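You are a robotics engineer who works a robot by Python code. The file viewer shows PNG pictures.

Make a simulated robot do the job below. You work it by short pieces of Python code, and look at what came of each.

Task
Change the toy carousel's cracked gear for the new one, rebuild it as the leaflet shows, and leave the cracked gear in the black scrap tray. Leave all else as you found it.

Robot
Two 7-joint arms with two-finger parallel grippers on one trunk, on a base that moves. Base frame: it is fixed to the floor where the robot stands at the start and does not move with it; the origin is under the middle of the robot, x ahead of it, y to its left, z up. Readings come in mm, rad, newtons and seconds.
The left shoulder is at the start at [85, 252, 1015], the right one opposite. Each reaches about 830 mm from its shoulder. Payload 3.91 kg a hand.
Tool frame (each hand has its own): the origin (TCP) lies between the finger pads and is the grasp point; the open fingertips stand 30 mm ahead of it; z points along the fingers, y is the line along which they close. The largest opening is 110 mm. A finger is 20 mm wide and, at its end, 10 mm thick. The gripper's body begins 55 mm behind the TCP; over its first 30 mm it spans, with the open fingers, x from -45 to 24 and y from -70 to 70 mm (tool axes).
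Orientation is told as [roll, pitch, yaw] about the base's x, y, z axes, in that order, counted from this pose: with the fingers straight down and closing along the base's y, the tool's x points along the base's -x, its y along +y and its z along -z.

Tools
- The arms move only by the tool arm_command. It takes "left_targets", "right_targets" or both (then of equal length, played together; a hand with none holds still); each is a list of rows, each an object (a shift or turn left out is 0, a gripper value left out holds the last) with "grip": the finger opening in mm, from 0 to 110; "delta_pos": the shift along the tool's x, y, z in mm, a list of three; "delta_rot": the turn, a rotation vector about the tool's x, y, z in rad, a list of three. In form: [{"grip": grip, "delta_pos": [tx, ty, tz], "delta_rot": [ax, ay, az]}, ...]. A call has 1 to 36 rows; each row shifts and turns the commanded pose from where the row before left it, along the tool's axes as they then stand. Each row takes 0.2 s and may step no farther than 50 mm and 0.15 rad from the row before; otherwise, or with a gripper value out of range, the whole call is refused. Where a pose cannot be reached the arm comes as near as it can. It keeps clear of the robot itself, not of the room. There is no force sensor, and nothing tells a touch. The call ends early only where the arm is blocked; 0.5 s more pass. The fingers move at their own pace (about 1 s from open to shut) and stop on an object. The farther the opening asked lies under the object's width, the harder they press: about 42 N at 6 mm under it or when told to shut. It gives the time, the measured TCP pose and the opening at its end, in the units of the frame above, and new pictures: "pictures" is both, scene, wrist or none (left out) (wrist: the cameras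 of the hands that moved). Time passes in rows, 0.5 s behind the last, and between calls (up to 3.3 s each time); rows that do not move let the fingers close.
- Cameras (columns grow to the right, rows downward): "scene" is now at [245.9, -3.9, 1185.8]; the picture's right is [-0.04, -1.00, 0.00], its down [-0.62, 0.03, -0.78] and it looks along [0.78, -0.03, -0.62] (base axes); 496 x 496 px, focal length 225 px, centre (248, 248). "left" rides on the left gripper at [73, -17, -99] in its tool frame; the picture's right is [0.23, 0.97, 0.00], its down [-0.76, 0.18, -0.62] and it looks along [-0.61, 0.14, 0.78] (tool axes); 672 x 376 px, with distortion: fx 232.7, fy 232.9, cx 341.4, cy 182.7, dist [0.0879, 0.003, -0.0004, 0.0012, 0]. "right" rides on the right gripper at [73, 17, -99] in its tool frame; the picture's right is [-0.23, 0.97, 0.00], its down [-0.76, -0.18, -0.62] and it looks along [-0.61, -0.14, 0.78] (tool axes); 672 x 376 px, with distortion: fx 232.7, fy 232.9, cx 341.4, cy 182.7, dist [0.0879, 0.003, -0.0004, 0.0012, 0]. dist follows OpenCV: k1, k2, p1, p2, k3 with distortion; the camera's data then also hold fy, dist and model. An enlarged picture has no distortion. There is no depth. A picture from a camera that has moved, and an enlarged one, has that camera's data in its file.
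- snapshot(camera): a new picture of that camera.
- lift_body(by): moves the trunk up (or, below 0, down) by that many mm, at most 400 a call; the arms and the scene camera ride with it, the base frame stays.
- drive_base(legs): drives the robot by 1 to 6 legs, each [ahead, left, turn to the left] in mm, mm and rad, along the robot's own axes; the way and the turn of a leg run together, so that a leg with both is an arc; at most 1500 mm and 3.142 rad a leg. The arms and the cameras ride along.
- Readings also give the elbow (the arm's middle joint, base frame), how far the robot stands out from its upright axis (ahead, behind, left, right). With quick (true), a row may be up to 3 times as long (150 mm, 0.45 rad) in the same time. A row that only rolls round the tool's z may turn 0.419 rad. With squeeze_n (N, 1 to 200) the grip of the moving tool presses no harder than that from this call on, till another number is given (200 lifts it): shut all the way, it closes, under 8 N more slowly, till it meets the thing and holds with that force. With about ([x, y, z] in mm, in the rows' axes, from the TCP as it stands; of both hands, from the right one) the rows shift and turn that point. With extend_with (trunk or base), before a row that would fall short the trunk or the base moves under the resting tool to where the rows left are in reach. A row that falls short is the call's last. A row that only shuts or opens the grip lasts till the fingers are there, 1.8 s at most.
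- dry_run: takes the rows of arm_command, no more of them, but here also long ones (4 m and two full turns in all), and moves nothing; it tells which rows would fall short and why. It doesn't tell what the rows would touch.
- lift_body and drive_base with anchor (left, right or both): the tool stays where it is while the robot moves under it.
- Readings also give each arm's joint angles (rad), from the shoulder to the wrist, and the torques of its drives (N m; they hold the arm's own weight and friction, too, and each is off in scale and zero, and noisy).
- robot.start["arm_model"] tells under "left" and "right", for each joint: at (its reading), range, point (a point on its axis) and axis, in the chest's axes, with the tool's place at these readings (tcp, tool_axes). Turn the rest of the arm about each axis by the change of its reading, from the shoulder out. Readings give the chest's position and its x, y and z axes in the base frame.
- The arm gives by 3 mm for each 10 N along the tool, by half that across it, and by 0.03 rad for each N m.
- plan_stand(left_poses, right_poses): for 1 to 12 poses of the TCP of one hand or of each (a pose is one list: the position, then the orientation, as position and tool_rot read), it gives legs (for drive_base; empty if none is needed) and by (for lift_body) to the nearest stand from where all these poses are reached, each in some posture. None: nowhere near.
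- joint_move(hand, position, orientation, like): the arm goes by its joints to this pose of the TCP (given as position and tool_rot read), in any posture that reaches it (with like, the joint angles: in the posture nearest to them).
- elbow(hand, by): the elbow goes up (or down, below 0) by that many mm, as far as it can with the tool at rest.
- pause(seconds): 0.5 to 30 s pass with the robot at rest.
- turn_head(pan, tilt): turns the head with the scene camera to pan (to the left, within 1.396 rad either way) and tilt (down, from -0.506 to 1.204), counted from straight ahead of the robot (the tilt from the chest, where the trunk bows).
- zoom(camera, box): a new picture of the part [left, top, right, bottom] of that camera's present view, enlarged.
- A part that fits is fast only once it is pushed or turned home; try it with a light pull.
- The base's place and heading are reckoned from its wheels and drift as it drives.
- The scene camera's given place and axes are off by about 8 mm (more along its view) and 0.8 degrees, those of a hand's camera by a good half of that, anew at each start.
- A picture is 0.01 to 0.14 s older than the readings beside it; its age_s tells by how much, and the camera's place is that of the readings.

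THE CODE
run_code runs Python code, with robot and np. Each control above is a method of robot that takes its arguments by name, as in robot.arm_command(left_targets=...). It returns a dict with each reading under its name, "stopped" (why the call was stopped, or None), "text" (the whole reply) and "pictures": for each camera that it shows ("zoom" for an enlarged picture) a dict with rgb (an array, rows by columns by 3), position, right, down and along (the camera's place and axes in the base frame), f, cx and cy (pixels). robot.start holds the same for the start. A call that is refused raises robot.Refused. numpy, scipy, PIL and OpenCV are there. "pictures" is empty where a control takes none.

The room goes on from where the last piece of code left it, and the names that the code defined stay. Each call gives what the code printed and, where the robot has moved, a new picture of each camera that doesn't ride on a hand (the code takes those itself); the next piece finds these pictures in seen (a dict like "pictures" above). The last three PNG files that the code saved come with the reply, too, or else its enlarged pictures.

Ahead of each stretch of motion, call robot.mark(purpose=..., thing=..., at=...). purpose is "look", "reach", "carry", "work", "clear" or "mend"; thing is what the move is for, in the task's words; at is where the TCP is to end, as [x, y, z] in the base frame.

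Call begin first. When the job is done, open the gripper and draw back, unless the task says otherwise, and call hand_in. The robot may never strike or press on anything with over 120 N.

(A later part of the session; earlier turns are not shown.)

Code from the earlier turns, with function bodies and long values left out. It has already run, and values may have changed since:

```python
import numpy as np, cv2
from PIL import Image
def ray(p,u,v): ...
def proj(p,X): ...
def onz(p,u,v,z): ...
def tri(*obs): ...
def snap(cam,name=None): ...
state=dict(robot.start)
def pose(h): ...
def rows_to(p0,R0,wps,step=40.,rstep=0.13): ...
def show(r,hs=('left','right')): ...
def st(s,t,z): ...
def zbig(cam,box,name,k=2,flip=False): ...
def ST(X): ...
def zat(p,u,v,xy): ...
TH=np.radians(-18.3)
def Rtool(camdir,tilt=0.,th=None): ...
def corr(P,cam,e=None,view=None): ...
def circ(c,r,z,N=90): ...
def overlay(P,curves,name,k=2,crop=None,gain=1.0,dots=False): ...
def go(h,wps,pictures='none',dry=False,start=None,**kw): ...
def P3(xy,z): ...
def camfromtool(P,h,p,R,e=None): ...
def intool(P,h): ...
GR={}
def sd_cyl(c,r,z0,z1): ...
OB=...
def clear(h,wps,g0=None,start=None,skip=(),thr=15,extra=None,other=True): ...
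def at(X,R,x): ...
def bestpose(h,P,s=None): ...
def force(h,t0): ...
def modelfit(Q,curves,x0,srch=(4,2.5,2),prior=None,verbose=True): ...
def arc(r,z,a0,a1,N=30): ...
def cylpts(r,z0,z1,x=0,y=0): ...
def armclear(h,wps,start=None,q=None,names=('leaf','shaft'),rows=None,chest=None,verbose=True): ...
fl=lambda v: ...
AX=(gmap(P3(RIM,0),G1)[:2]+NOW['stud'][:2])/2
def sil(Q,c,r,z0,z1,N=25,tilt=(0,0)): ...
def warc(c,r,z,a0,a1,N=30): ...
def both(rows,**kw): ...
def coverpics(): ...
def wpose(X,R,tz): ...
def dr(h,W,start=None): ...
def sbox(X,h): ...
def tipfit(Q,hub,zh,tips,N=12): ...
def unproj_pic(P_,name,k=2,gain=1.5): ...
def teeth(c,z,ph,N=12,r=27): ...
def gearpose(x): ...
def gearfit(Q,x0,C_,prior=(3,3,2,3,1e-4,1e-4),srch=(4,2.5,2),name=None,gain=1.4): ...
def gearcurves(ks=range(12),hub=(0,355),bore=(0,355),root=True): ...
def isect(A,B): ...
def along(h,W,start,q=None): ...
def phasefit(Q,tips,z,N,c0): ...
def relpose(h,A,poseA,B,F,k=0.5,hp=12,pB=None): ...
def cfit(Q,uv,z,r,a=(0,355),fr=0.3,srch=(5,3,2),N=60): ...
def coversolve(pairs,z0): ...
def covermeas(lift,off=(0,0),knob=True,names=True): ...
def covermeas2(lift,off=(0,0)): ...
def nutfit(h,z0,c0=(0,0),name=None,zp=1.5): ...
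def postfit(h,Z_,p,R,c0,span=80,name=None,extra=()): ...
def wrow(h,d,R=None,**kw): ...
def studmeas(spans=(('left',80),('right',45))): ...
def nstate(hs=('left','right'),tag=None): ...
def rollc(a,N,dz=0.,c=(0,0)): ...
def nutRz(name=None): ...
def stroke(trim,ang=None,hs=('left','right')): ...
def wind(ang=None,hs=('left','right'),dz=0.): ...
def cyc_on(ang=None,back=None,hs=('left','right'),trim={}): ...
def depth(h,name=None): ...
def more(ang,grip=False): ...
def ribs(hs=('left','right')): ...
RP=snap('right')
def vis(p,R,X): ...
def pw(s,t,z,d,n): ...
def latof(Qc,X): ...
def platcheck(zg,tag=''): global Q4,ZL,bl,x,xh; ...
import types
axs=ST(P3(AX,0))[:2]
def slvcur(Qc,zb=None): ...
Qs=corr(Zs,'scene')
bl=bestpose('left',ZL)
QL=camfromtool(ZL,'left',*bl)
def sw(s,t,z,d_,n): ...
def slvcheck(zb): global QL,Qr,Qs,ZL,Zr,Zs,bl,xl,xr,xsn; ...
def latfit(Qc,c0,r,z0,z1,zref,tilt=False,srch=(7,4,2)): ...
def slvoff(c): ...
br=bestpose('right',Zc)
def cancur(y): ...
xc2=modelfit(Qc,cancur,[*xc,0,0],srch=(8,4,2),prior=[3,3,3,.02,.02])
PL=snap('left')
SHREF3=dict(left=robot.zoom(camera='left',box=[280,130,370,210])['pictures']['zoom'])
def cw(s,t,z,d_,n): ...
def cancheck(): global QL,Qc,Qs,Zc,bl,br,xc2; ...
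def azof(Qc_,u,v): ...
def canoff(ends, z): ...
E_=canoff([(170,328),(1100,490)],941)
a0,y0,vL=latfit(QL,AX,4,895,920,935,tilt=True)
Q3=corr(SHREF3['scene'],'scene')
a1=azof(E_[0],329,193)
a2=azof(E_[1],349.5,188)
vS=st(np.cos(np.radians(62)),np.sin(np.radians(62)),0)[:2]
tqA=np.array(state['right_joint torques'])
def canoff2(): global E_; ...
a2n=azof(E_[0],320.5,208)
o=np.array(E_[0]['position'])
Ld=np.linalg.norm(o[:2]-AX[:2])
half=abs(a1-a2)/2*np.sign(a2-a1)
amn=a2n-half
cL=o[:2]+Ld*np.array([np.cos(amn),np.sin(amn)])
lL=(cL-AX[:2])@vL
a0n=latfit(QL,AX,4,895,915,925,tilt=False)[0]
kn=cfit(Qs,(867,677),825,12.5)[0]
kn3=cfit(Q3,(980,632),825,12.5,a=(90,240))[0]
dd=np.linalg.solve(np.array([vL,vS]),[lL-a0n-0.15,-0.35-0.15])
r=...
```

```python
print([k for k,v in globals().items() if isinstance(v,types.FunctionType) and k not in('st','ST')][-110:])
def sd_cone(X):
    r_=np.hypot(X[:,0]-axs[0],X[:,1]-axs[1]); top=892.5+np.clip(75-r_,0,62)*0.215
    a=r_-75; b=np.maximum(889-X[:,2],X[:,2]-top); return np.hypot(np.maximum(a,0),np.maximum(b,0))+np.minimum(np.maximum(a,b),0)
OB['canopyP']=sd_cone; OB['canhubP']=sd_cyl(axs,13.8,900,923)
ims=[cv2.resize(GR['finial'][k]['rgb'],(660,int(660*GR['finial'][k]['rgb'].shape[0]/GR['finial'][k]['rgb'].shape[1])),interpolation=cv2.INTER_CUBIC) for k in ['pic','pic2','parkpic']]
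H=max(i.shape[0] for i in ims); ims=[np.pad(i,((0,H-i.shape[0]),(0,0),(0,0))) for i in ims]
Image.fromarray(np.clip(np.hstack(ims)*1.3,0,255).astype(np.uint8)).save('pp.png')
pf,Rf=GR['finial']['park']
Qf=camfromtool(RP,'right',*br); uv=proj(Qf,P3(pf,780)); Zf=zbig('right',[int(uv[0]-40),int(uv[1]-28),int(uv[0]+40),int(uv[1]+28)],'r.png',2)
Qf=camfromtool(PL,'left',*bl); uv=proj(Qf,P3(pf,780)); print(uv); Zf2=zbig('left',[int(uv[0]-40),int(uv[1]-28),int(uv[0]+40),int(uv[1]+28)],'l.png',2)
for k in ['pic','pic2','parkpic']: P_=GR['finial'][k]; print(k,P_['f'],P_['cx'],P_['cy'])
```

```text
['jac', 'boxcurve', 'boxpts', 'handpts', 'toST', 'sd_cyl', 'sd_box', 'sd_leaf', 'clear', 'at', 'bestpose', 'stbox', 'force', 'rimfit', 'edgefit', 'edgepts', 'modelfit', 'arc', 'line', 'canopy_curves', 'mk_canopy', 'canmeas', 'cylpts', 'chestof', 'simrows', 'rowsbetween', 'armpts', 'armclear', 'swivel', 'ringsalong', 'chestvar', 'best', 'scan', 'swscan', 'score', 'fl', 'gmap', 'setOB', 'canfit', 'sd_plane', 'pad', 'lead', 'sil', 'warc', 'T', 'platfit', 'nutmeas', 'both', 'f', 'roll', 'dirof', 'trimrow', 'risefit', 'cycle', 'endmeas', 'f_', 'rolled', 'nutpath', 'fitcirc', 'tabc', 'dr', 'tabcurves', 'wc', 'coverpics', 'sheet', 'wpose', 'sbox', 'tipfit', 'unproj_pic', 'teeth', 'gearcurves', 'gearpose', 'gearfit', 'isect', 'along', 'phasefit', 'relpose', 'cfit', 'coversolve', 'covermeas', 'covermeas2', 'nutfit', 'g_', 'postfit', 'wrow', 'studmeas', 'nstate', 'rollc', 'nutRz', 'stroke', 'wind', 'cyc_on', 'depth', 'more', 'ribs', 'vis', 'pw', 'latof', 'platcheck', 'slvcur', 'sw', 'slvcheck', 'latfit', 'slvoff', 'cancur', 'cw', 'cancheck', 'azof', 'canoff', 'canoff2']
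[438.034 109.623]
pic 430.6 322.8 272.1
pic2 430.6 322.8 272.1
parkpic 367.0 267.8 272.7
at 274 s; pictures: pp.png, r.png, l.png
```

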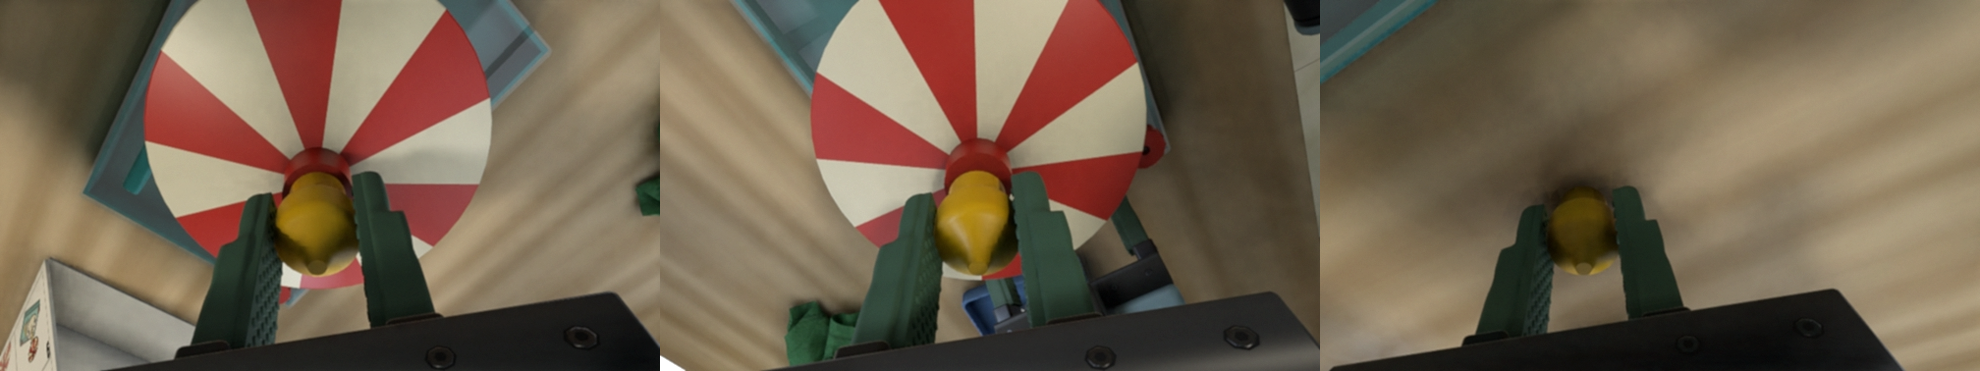

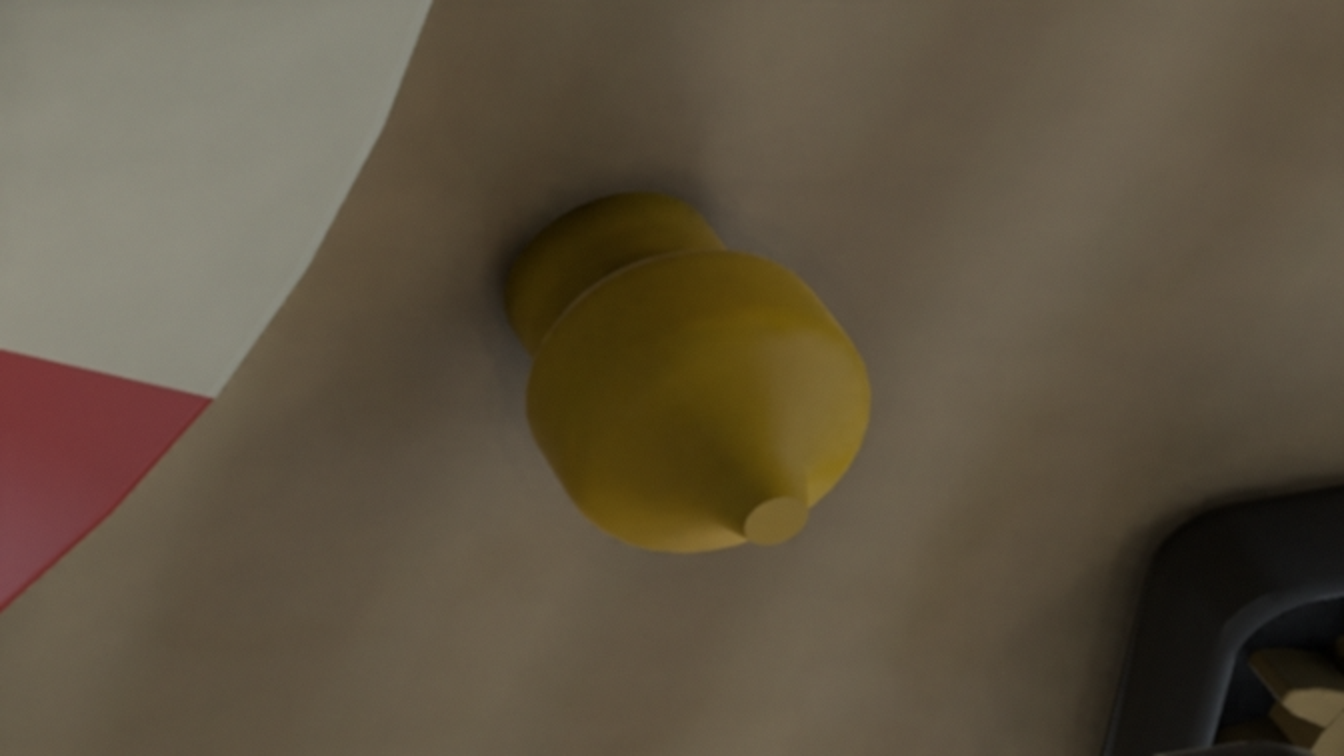

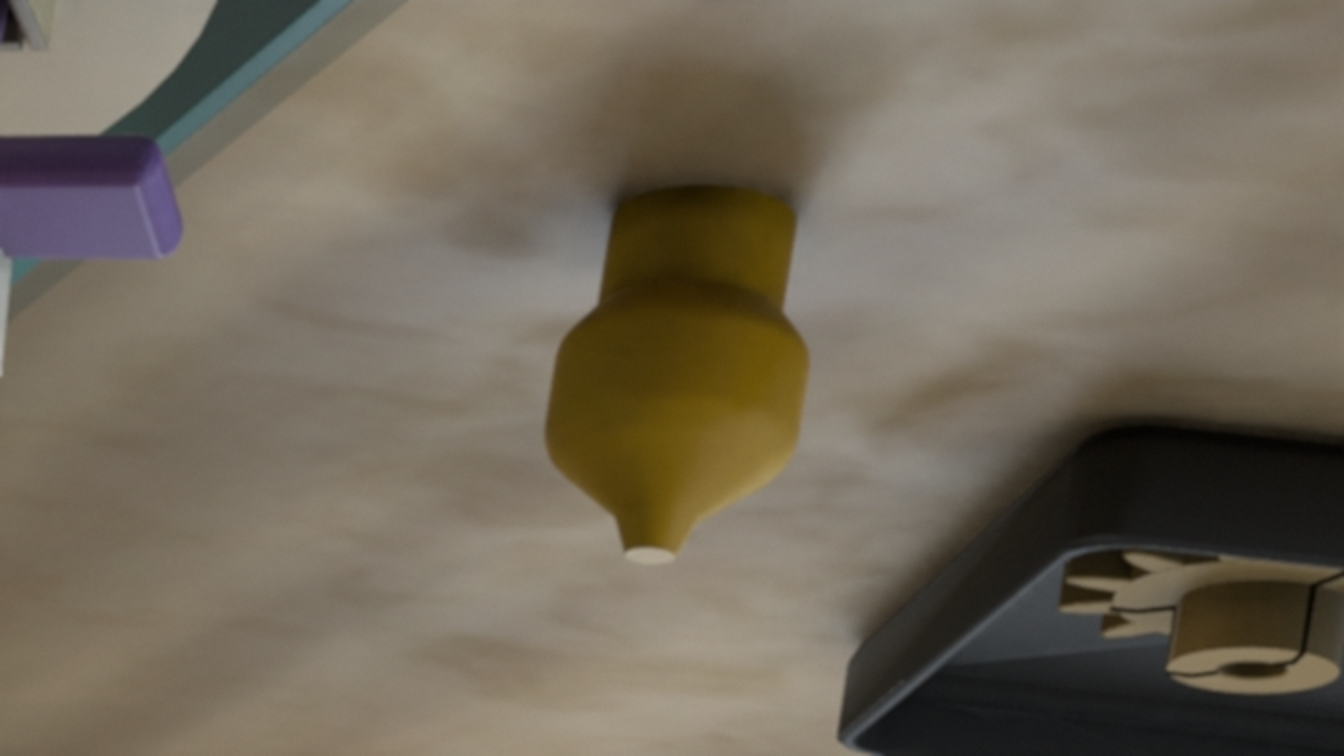

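```python
Qa=camfromtool(Zf,'right',*br); Qb=camfromtool(Zf2,'left',*bl); Q3=corr(SHREF3['scene'],'scene')
print(tri((Qa,775.5/2,521/2),(Qb,650/2,555/2)), tri((Qa,775.5/2,521/2),(Qb,650/2,555/2),(Q3,268,63.5)))
tp,_=tri((Qa,775.5/2,521/2),(Qb,650/2,555/2),(Q3,268,63.5)); print(ST(tp))
def fincur(Qc_,foot=True):
    def f(y):
        c=np.array(y[:2]); z0=y[2]; az=np.degrees(np.arctan2(*(np.array(Qc_['position'])[:2]-c)[::-1])-TH)
        return [warc(c,FD['r0'],z0,az-60,az+60,20),*sil(Qc_,c,FD['r0'],z0+1,z0+7,8),*sil(Qc_,c,FD['r1'],z0+FD['z1']+1,z0+FD['z2']-1,8),circ(c,FD['rt'],z0+FD['H'],16)]
    return f
FD=dict(r0=10.2,r1=13.9,z1=16,z2=25,rt=2.6,H=tp[2]-759.6)
y0=[tp[0],tp[1],759.6]
ex=lambda y:[circ(y,FD['r0'],y[2],40),circ(y,FD['r0'],y[2]+11,40),circ(y,FD['r1'],y[2]+FD['z1'],60),circ(y,FD['r1'],y[2]+FD['z2'],60),circ(y,FD['rt'],y[2]+FD['H'],20)]
overlay(Qa,ex(y0),'r.png',k=2,gain=1.5,dots=True); overlay(Qb,ex(y0),'l.png',k=2,gain=1.5,dots=True); print(FD)
```

```text
(array([865.3, -87.8, 801.9]), [0.3, 0.3]) (array([865.1, -87. , 802.3]), [0.4, 0.4, 0.4])
[848.7 189.  802.3]
{'r0': 10.2, 'r1': 13.9, 'z1': 16, 'z2': 25, 'rt': 2.6, 'H': np.float64(42.69999999999993)}
at 274 s; pictures: r.png, l.png
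```

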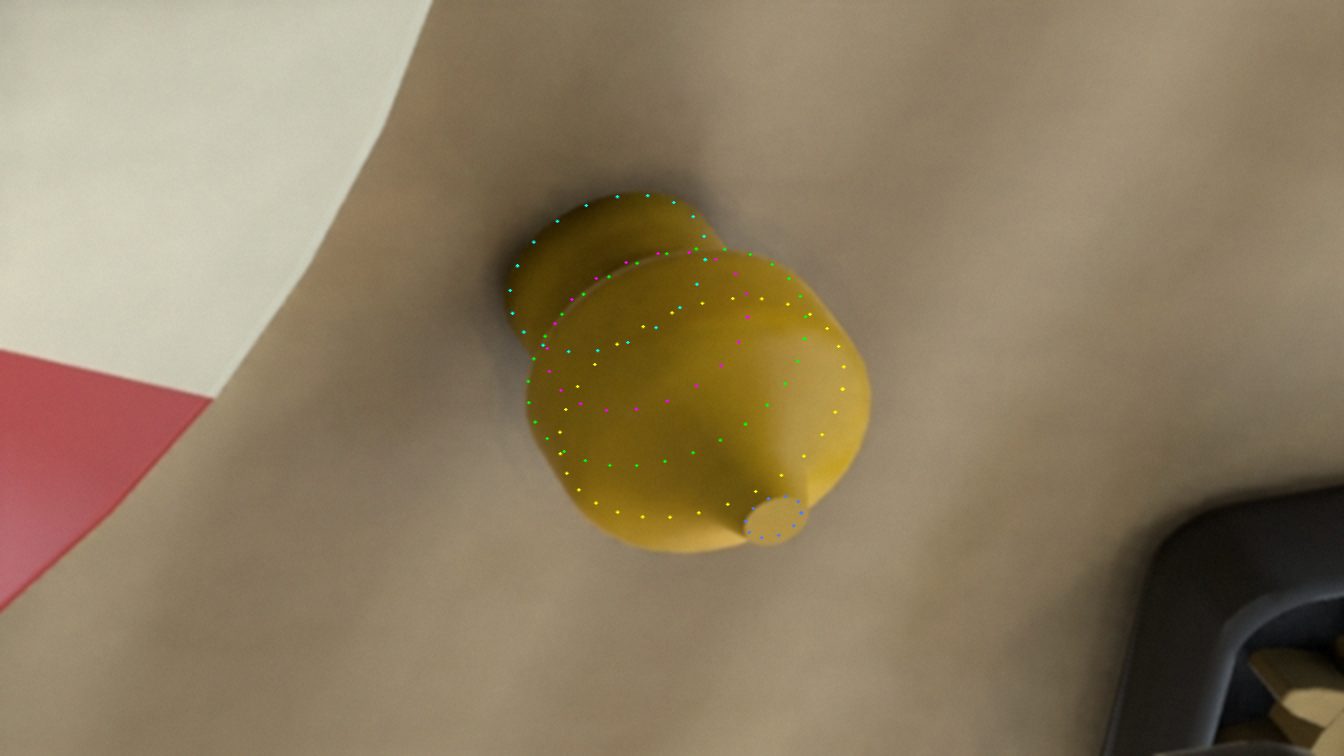

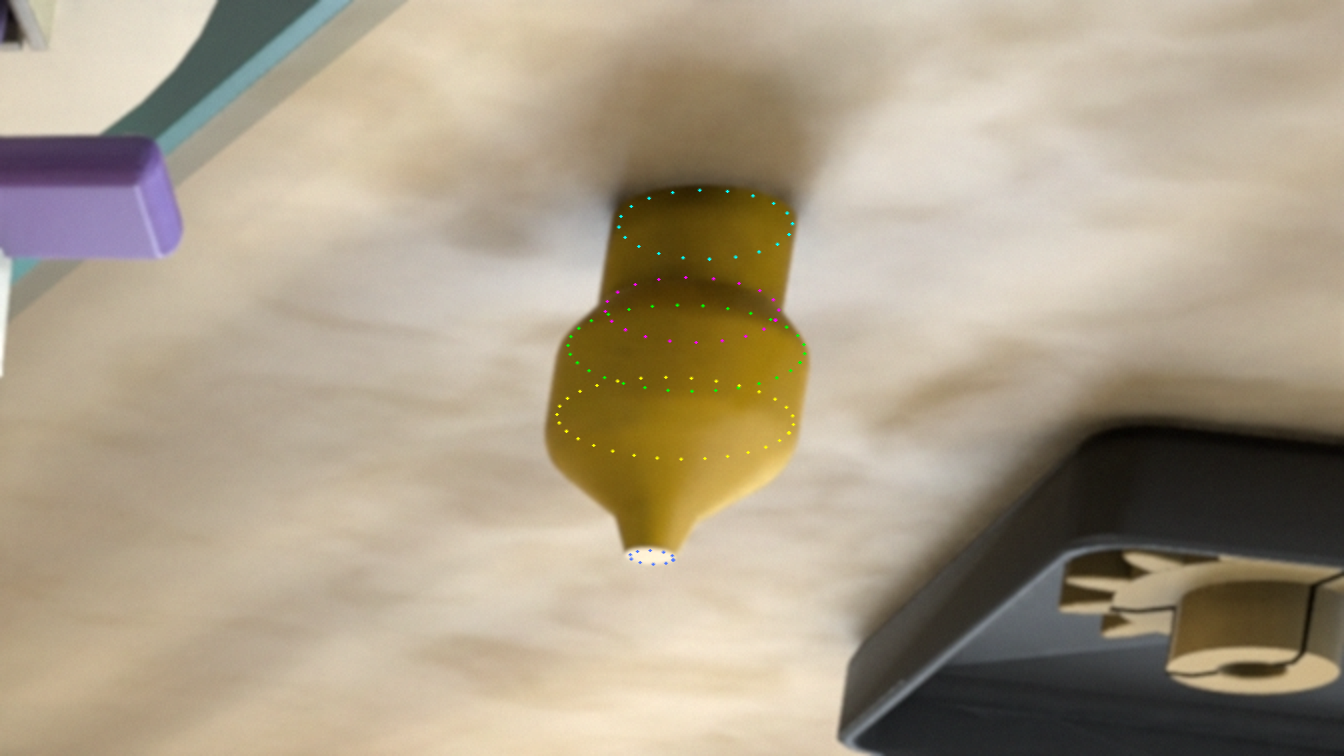

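```python
def shp(y):
    c=np.array(y[:2]); z0=759.6; az=np.degrees(np.arctan2(*(np.array(Qb['position'])[:2]-c)[::-1])-TH)
    return [warc(c,y[2],z0+y[6],az-60,az+60,20),*sil(Qb,c,y[2],z0+1,z0+9,10),*sil(Qb,c,y[3],z0+18,z0+26,10),circ(c,y[4],z0+y[5],24)]
y=modelfit(Qb,shp,[tp[0],tp[1],10.6,14.6,3,42.7,0],srch=(6,4,3),prior=[.3,.3,1,1,1,1,1]); 
FD=dict(r0=y[2],r1=y[3],z1=17,z2=27.5,rt=y[4],H=y[5]-y[6]); print(FD)
OB['finial']=sd_cyl((848.7,189.0),14.8,759,802.5)
pr,Rr=pose('right'); gF=P3(tp,759.6+38.3); DF=190
W0=[dict(p=pr+[0,0,-0.7],R=Rr,n=1),dict(p=pr+[0,0,-0.7],grip=42,n=1),dict(p=pr+[0,0,30],n=1)]
W1=[dict(p=st(700,262,978),R=Rtool(122),n=2),dict(p=st(795,215,950),R=Rtool(155),n=4),dict(p=st(842,192,885),R=Rtool(178),n=3),dict(p=gF+[0,0,38],R=Rtool(DF),n=2)]
clear('right',W0+W1+[dict(p=gF,n=2)],g0=42,thr=30); armclear('right',W0+W1+[dict(p=gF,n=2)],names=('leaf','shaft','canopyP')); print(dr('right',W0+W1+[dict(p=gF,n=2)])); along('right',W0+W1+[dict(p=gF,n=2)],pose('right'))
```

```text
fit [864.865 -87.011  10.858  14.84    2.951  42.527  -0.393] +- [0.049 0.246 0.015 0.017 0.037 0.087 0.111] n 91 med 0.09
{'r0': np.float64(10.857622053333893), 'r1': np.float64(14.840447039280175), 'z1': 17, 'z2': 27.5, 'rt': np.float64(2.951061129971637), 'H': np.float64(42.92024676564504)}
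16 rows; close: {('finger', 'finial'): (6.2, 15), ('finger', 'canhubP'): (6.5, 0), ('finger', 'canopyP'): (6.5, 1), ('finger', 'table'): (7.9, 15), ('finger', 'shaft'): (12.3, 3), ('finger', 'sleeveP'): (23.7, 0)}
arm clear {'leaf': (68, 13), 'shaft': (96, 15), 'canopyP': (69, 15), 'left': (217, 0)} min joint margins [0.74 0.75 0.91 0.61 1.26 0.39 0.13] end q [ 1.92  0.35 -1.65  0.87 -1.6   1.36 -2.87] elb [ 563.   88. 1052.]
(16, 'every row is in reach')
 leaf [147, 147, 160, 154, 148, 135, 124, 113, 104, 92, 81, 74, 69, 67, 68, 70]
 j7 [-0.73, -0.73, -0.74, -0.9, -1.06, -1.29, -1.52, -1.75, -1.98, -2.18, -2.38, -2.59, -2.72, -2.85, -2.86, -2.87]
 j4 [1.91, 1.91, 1.89, 1.83, 1.77, 1.67, 1.57, 1.46, 1.33, 1.24, 1.14, 1.02, 0.98, 0.93, 0.9, 0.87]
 step 30.7 0.144
at 274 s; pictures: scene
```

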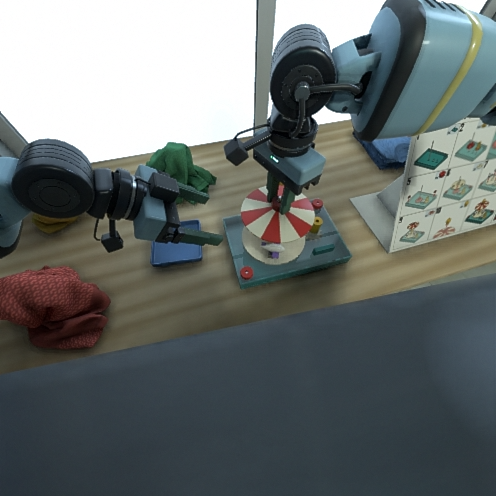

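```python
DF=165
W1=[dict(p=st(700,262,978),R=Rtool(119),n=2),dict(p=st(795,215,950),R=Rtool(142),n=4),dict(p=st(842,192,885),R=Rtool(158),n=3),dict(p=gF+[0,0,34],R=Rtool(DF),n=2)]
clear('right',W0+W1,g0=42,thr=30)
robot.mark(purpose='clear',thing='canopy',at=fl(W0[-1]['p']))
rows,pe,Re=rows_to(pr,Rr,W0); rows[1]=dict(grip=42.)
r=both({'right':rows}); show(r,('right',)); assert not r.get('stopped')
robot.mark(purpose='reach',thing='finial',at=fl(gF))
r=go('right',W1,start=(pe,Re))
Zf=robot.zoom(camera='right',box=[280,80,410,200])['pictures']['zoom']; br=bestpose('right',Zf); Qa=camfromtool(Zf,'right',*br)
def fincur(Qc_):
    def f(y):
        c=np.array(y[:2]); z0=y[2]; az=np.degrees(np.arctan2(*(np.array(Qc_['position'])[:2]-c)[::-1])-TH)
        return [warc(c,FD['r0'],z0,az-60,az+60,20),*sil(Qc_,c,FD['r1'],z0+FD['z1']+1,z0+FD['z2']-1,10),circ(c,FD['rt'],z0+FD['H'],24)]
    return f
yf=modelfit(Qa,fincur(Qa),[tp[0],tp[1],759.4],srch=(10,5,3),prior=[3,3,2]); print(ST(yf),(br[1].T@(yf-br[0])).round(2))
overlay(Qa,fincur(Qa)(yf),'r.png',k=2,gain=1.5,dots=True)
ZL=zbig('left',[270,110,390,190],'l.png',2); SHREF4=dict(left=ZL,left2=robot.zoom(camera='left',box=[300,160,350,200])['pictures']['zoom'])
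Q=corr(snap('scene'),'scene'); SHREF4['scene']=zbig('scene',sbox(P3(AX,930),22),'s.png',2)
```

```text
14 rows; close: {('finger', 'finial'): (6.2, 13), ('finger', 'canhubP'): (6.5, 0), ('finger', 'canopyP'): (6.5, 1), ('finger', 'shaft'): (12.1, 3), ('finger', 'sleeveP'): (23.7, 0)}
right [718.9  55.4 971. ] [ 0.005 -0.001 -1.54 ] grip 41.9 q [ 2.22  0.63 -1.58  1.9  -1.44  1.6  -0.74] elb [ 495. -160. 1147.]
11 rows; t 277.5 err [-0.9 -0.7  0.1] rot [ 0.001  0.    -0.001]
right [864.2 -87.7 832. ] [ 0.001  0.001 -0.582] grip 41.9 q [ 1.96  0.37 -1.63  0.92 -1.6   1.42 -2.42] elb [ 560. -101. 1067.]
   elbow st [ 563.6   80.4 1067.3] leaf 176 chest [389.6, 348.6, 1116.6]
fit [865.455 -86.501 759.964] +- [0.05  0.047 0.132] n 67 med 0.17
[848.8 189.6 760. ] [-0.07  0.94 71.32]
at 277 s; pictures: scene, r.png, l.png, s.png
```

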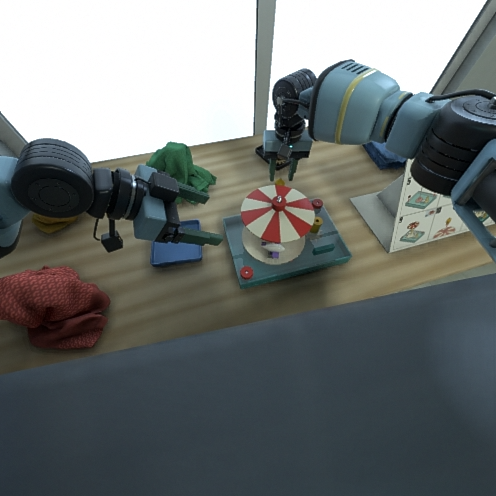

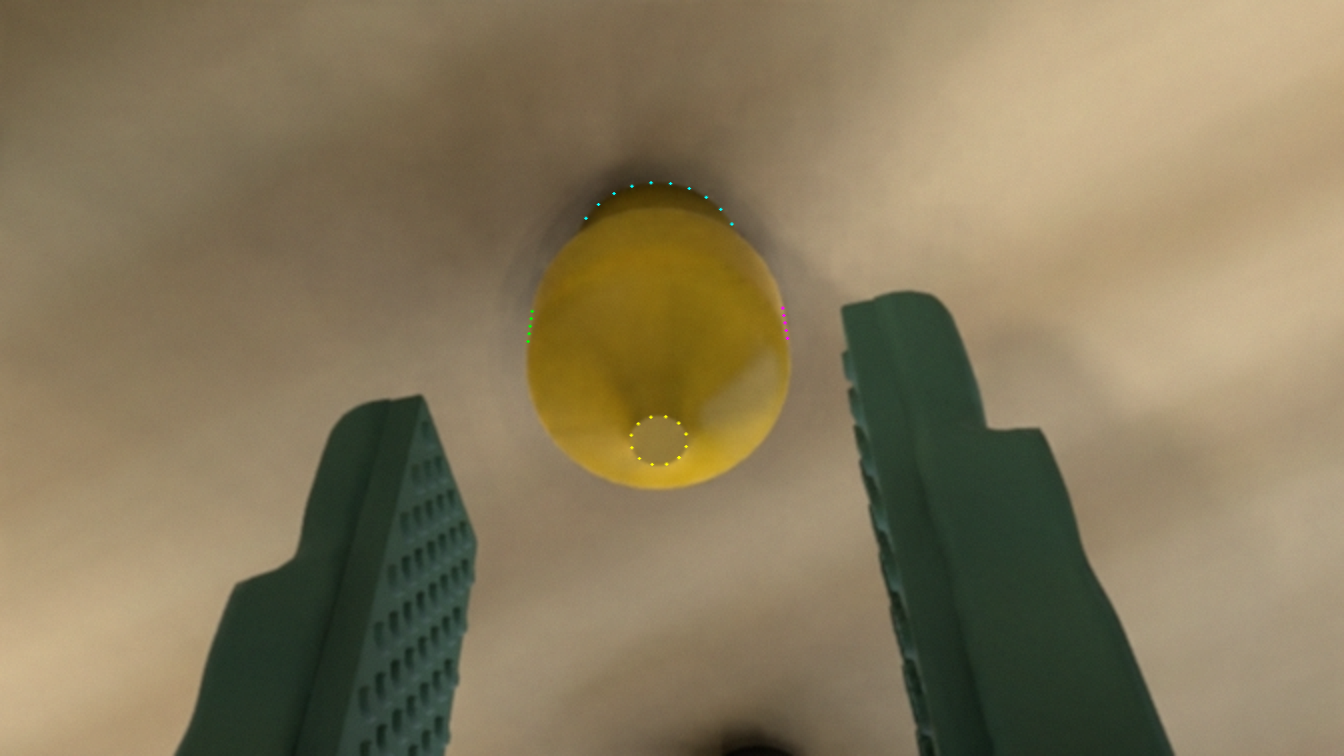

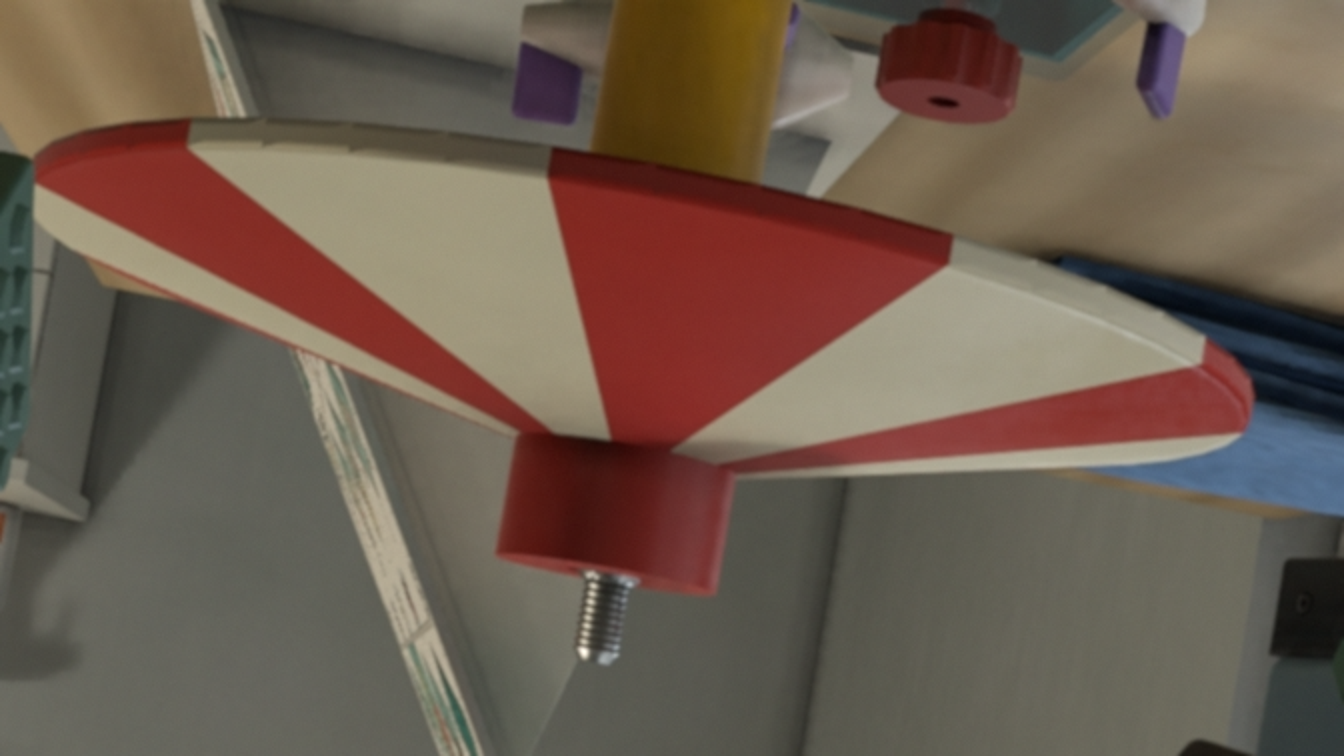

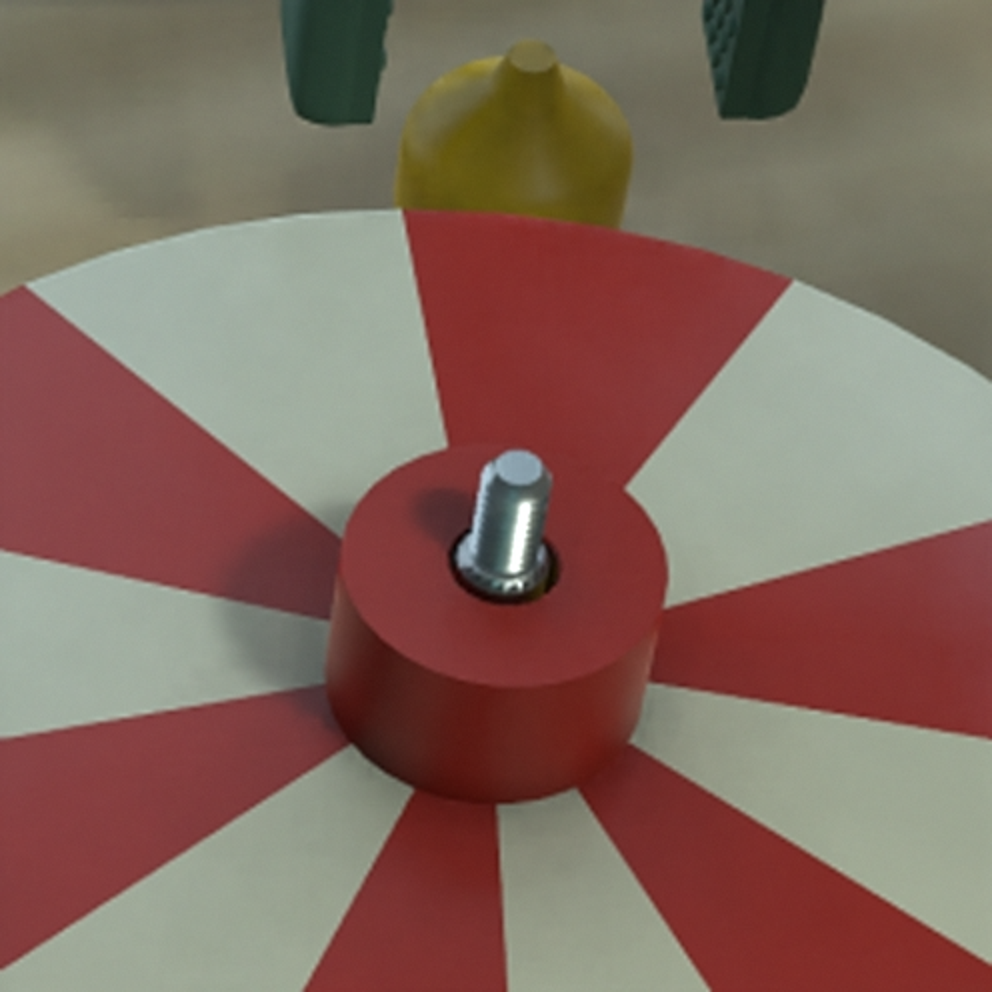

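```python
d=br[1].T@(yf-br[0])-np.array([0,0,38.0]); print(d)
r=both({'right':[dict(delta_pos=fl(d*[1,1,0.6])),dict(delta_pos=fl(d*[0,0,0.4])),dict(delta_pos=[0,0,0]),dict(grip=0.)]},squeeze_n=25); show(r,('right',))
def finintool(z0=38.,name='r.png',x0=(0,0)):
    Z_=robot.zoom(camera='right',box=[280,110,410,215])['pictures']['zoom']; Qt=intool(Z_,'right'); az=np.degrees(np.arctan2(Qt['position'][1],Qt['position'][0]))
    def f(y):
        c=np.array([y[0],y[1],0.]); z=y[2]
        return [arc(FD['r0'],z,az-55,az+55,20)+c,arc(FD['rt'],z-FD['H'],0,350,24)+c+[y[3]*FD['H'],y[4]*FD['H'],0],arc(FD['r1'],z-FD['z2'],az+135,az+225,20)+c+[y[3]*FD['z2'],y[4]*FD['z2'],0]]
    y=modelfit(Qt,lambda y:f(y)[:2],[x0[0],x0[1],z0,0,0],srch=(12,6,3),prior=[2,2,2,.002,.002],verbose=False)
    overlay(Qt,f(y),name,k=2,gain=1.5,dots=True); return y,Z_
yt,Zt0=finintool(); print(yt.round(3))
pr,Rr=pose('right'); br=bestpose('right',Zt0); gF2=yt[:3].copy()
fload=np.vstack([cylpts(10.8,-11,0),cylpts(14.8,-28,-15)])+gF2
def fw(s,t,z,d_,n): R_=Rtool(d_); return dict(p=at(st(s,t,z),R_,gF2),R=R_,n=n)
WF=[dict(p=pr+[0,0,15],R=Rr,n=1),fw(845,191,845,170,2),fw(805,211,920,187,3),fw(735,244,950,207,3),fw(682,270,948,225,3),fw(668.2,277.2,939.5,231,2)]
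clear('right',WF,skip=('finial',),extra=fload,thr=25); armclear('right',WF,names=('leaf','shaft','canopyP')); print(dr('right',WF)); along('right',WF,pose('right'))
```

```text
[-0.067  0.937 33.325]
right [865.6 -86.2 797.3] [ 0.002 -0.001 -0.577] grip 28.6 q [ 1.91  0.34 -1.64  0.86 -1.61  1.37 -2.44] elb [ 565.  -94. 1054.]
[ 0.188  0.069 37.203  0.001  0.002]
14 rows; close: {('load', 'table'): (7.6, 0), ('load', 'shaft'): (8.1, 13), ('finger', 'table'): (14.7, 0), ('finger', 'shaft'): (16.2, 13), ('load', 'canhubP'): (16.5, 13), ('finger', 'canhubP'): (23.7, 13)}
arm clear {'leaf': (68, 1), 'shaft': (103, 0), 'canopyP': (80, 0), 'left': (228, 13)} min joint margins [0.77 0.75 0.93 0.63 1.26 0.34 0.15] end q [ 2.18  0.62 -1.52  1.88 -1.46  1.65 -2.85] elb [ 525.    6. 1137.]
(14, 'every row is in reach')
 leaf [68, 67, 73, 81, 92, 105, 114, 124, 136, 141, 147, 154, 154, 154]
 j7 [-2.43, -2.45, -2.47, -2.5, -2.54, -2.59, -2.61, -2.64, -2.68, -2.72, -2.76, -2.8, -2.83, -2.85]
 j4 [0.89, 0.95, 0.99, 1.09, 1.18, 1.26, 1.39, 1.5, 1.6, 1.68, 1.76, 1.83, 1.85, 1.88]
 step 35.0 0.116
at 279 s; pictures: scene, r.png
```

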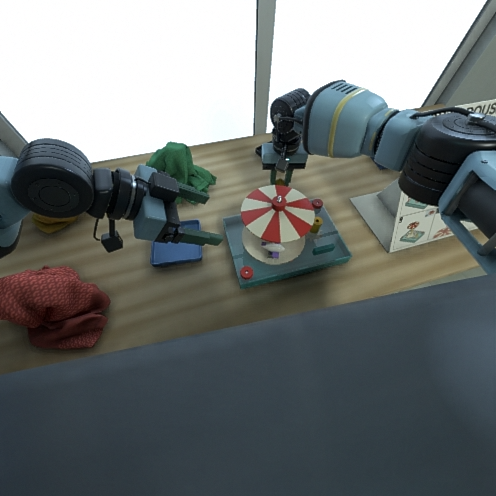

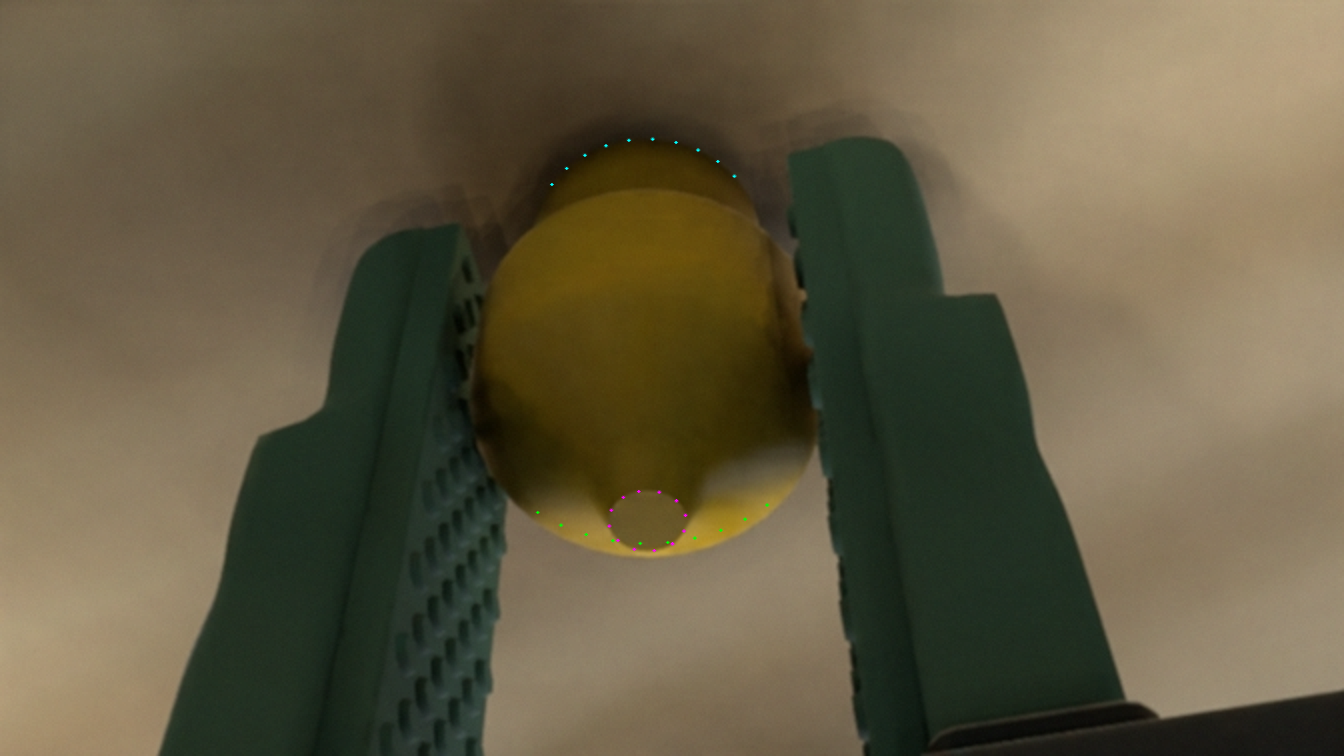

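```python
robot.mark(purpose='carry',thing='finial',at=fl(at(P3(AX,927),Rtool(231),gF2)))
r=go('right',WF)
def fincheck(zt=None):
    global br,bl,QL,Qs,yt,cF
    yt,Z_=finintool(z0=gF2[2],x0=gF2[:2]); br=bestpose('right',Z_); cF=br[0]+br[1]@yt[:3]; print('in tool',yt.round(3),'bottom',ST(cF))
    ZL=robot.zoom(camera='left',box=[275,165,365,235])['pictures']['zoom']; bl=bestpose('left',ZL); QL=camfromtool(ZL,'left',*bl)
    Q=corr(snap('scene'),'scene'); Qs=corr(robot.zoom(camera='scene',box=sbox(P3(AX,945),22))['pictures']['zoom'],'scene')
    for Q_,nm in((QL,'l.png'),(Qs,'s.png')):
        overlay(Q_,fincur(Q_)(cF)+sil(Q_,cF,FD['r0'],cF[2],cF[2]+10,8)+sil(Q_,AX,3,923,932,8),nm,k=2,gain=1.3,dots=True)
fincheck()
```

```text
14 rows; t 282.1 err [0.6 0.9 0.9] rot [-0.001  0.002  0.   ]
right [722.2  54.3 977.6] [0.    0.002 0.571] grip 28.3 q [ 2.17  0.62 -1.52  1.88 -1.46  1.65 -2.85] elb [ 502. -159. 1141.]
   elbow st [ 526.9    6.7 1141.2] leaf 231 chest [388.0, 348.5, 1120.5]
in tool [ 0.402  0.142 36.888  0.001  0.   ] bottom [667.7 278.4 940.7]
at 282 s; pictures: scene, r.png, l.png, s.png
```

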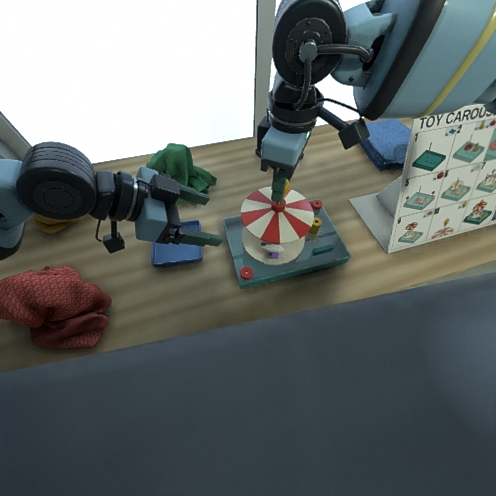

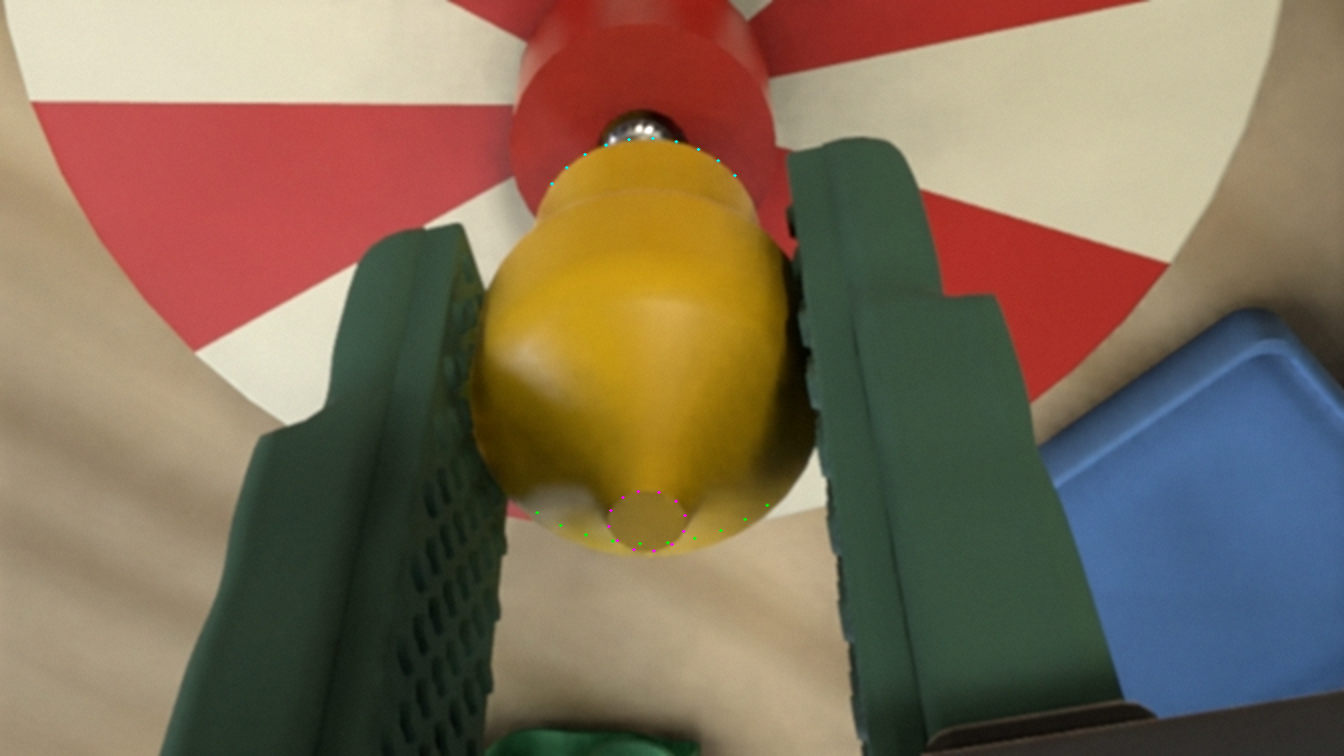

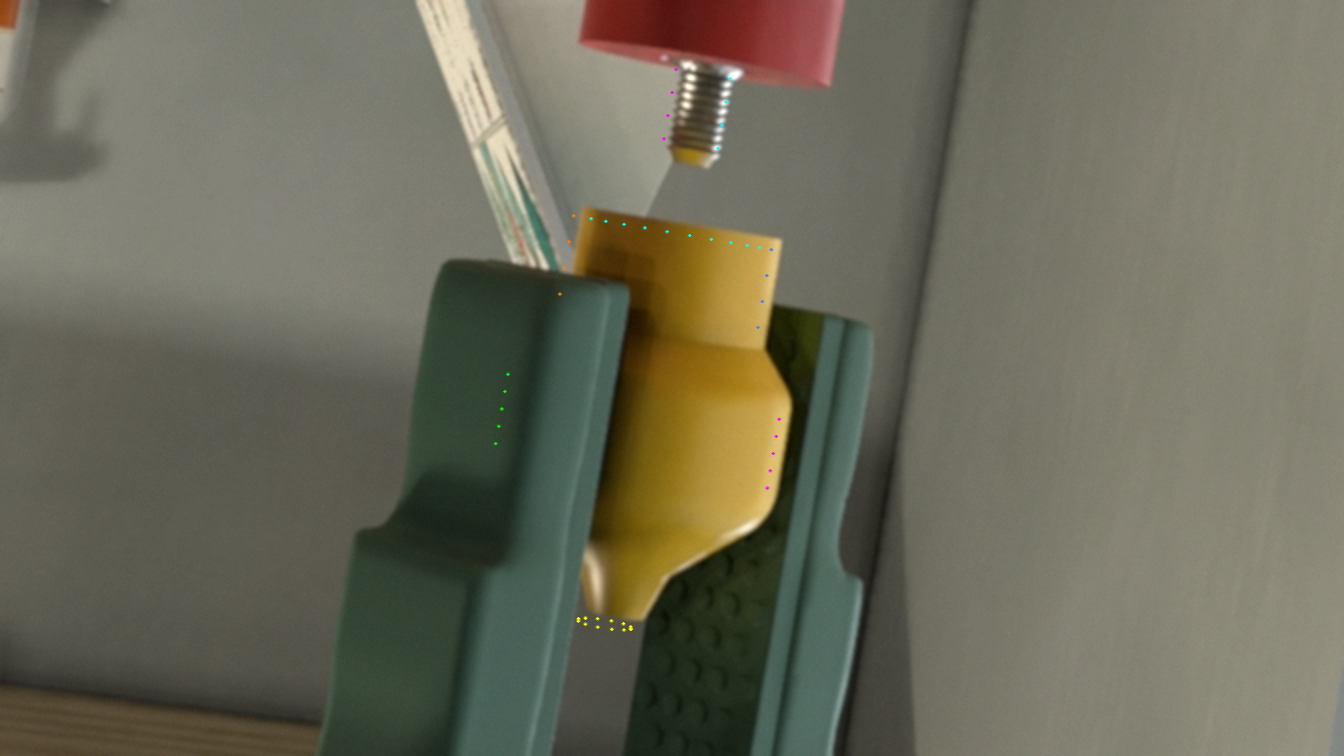

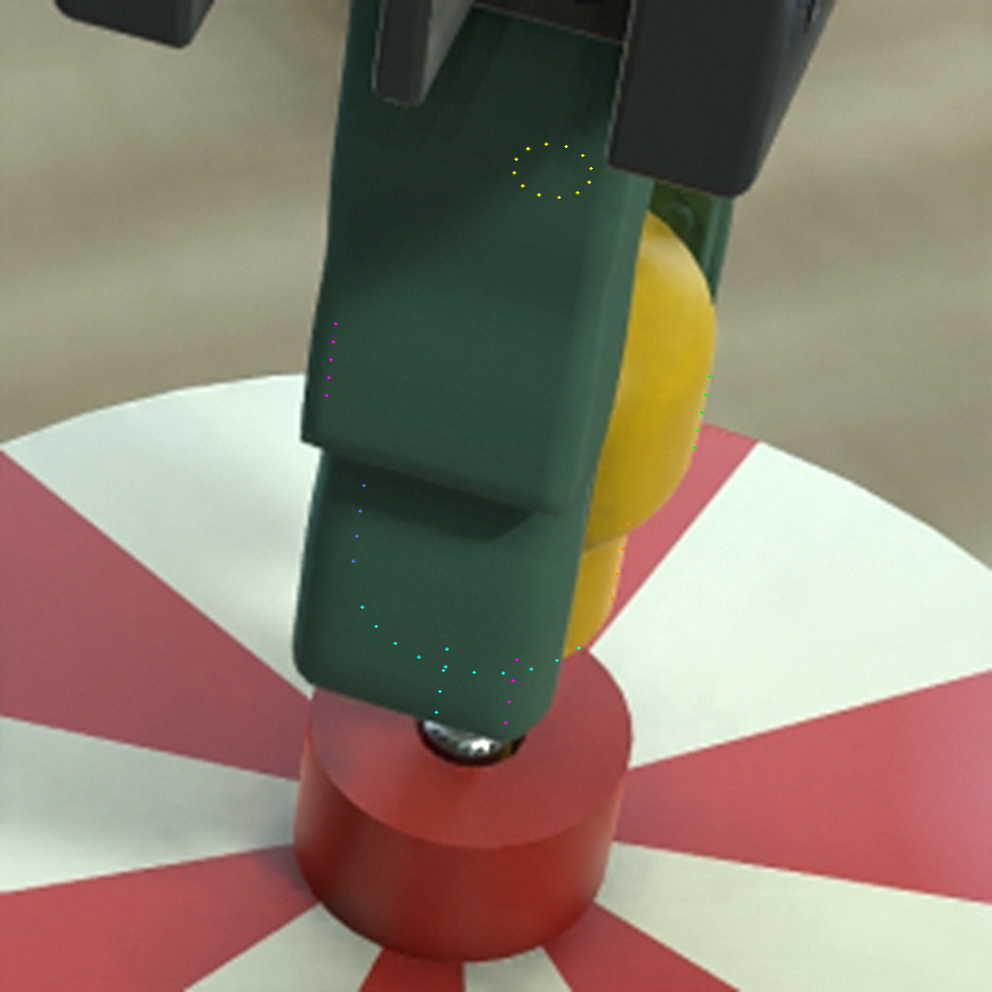

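```python
def vdir(Qc_):
    o=np.array(Qc_['position'])[:2]; u_=(np.array(AX[:2])-o); u_/=np.linalg.norm(u_); return np.array([-u_[1],u_[0]])
vL=vdir(QL); vS=vdir(Qs)
zF=zat(QL,683/2,223/2,cF)[0]; zTip=zat(QL,692/2,165/2,AX)[0]; print('finial bottom z',zF,'tip z',zTip)
aF,yF,_=latfit(QL,AX+vL*0.8,FD['r0'],zF+0.7,zF+6,zF,srch=(8,5,3)); aH,yH,_=latfit(QL,AX+vL*0.4,13.8,915,921,922,srch=(8,5,3))
# stud in the left picture: ends of the shoulder flat
sL=[(onz(QL,u/2,v/2,0),) for u,v in ((0,0),)]
def latpx(Qc_,u,v):
    o,d_=ray(Qc_,u,v); Ld=np.linalg.norm(o[:2]-AX[:2]); X=o[:2]+d_[:2]/np.linalg.norm(d_[:2])*Ld; return float((X-AX[:2])@vdir(Qc_))
aS,yS,_=latfit(QL,AX+vL*0.5,2.85,924,931,930,srch=(6,4,3))
print('L finial',round(aF,2),yF.round(2),'hub',round(aH,2),'stud',round(aS,2),yS.round(2),'stud by px',(latpx(QL,668/2,147/2)+latpx(QL,721/2,155/2))/2,'foot by px',(latpx(QL,583/2,212/2)+latpx(QL,782/2,243/2))/2)
# scene: right-hand edges of band and foot
def edge1(Qc_,c,r,z0,z1,k):
    v_=vdir(Qc_); y=modelfit(Qc_,lambda y:[sil(Qc_,np.array(c[:2])+v_*y[0],r,z0,z1,12)[k]],[0.],srch=(6,4,3),prior=[3],verbose=False); return float((np.array(c[:2])-AX[:2])@v_+y[0])
print('S band',edge1(Qs,cF,FD['r1'],zF+18,zF+26,1),'foot',edge1(Qs,cF,FD['r0'],zF+1,zF+8,1),'hub',latfit(Qs,AX,13.8,912,921,922)[0])
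Q4=corr(SHREF4['scene'],'scene'); print('ref S hub',latfit(Q4,AX,13.8,912,921,922)[:2],'stud',latfit(Q4,AX,2.9,924,931,930)[0],latpx(Q4,518/2,467/2))
ZR=robot.zoom(camera='right',box=[310,100,375,150])['pictures']['zoom']; QR=camfromtool(ZR,'right',*br); vR=vdir(QR)
az=np.degrees(np.arctan2(*(np.array(QR['position'])[:2]-AX[:2])[::-1])-TH)
yh=modelfit(QR,lambda y:[warc(y[:2],y[2],922.7,az-100,az+100,40)],[AX[0],AX[1],13.8],srch=(12,6,3),prior=[3,3,.3]); print('R hub',latof(QR,yh),'finial',latof(QR,cF))
overlay(QR,[circ(yh,yh[2],922.7),circ(yh,4.5,922.7,40),circ(yh,4,922.2,40),circ(cF,FD['r0'],cF[2])],'r.png',k=2,gain=1.3,dots=True)
```

```text
finial bottom z 939.4 tip z 933.0
L finial 0.68 [-0.12 10.95  0.  ] hub 0.02 stud 0.06 [-0.44  2.33  0.  ] stud by px 0.5070910554655563 foot by px 0.6831926428729895
S band 0.9865663980735884 foot 0.8194900912358399 hub -0.17053798205070084
ref S hub (-0.0881214539864558, array([-0.088, 14.055, -0.   ])) stud 0.10283606763965576 0.17574510942005842
fit [720.915  54.092  13.872] +- [0.02  0.011 0.012] n 27 med 0.14
R hub (array([-0.09,  0.9 ]), np.float64(127.0)) finial (array([0.49, 1.34]), np.float64(127.0))
at 282 s; pictures: r.png
```

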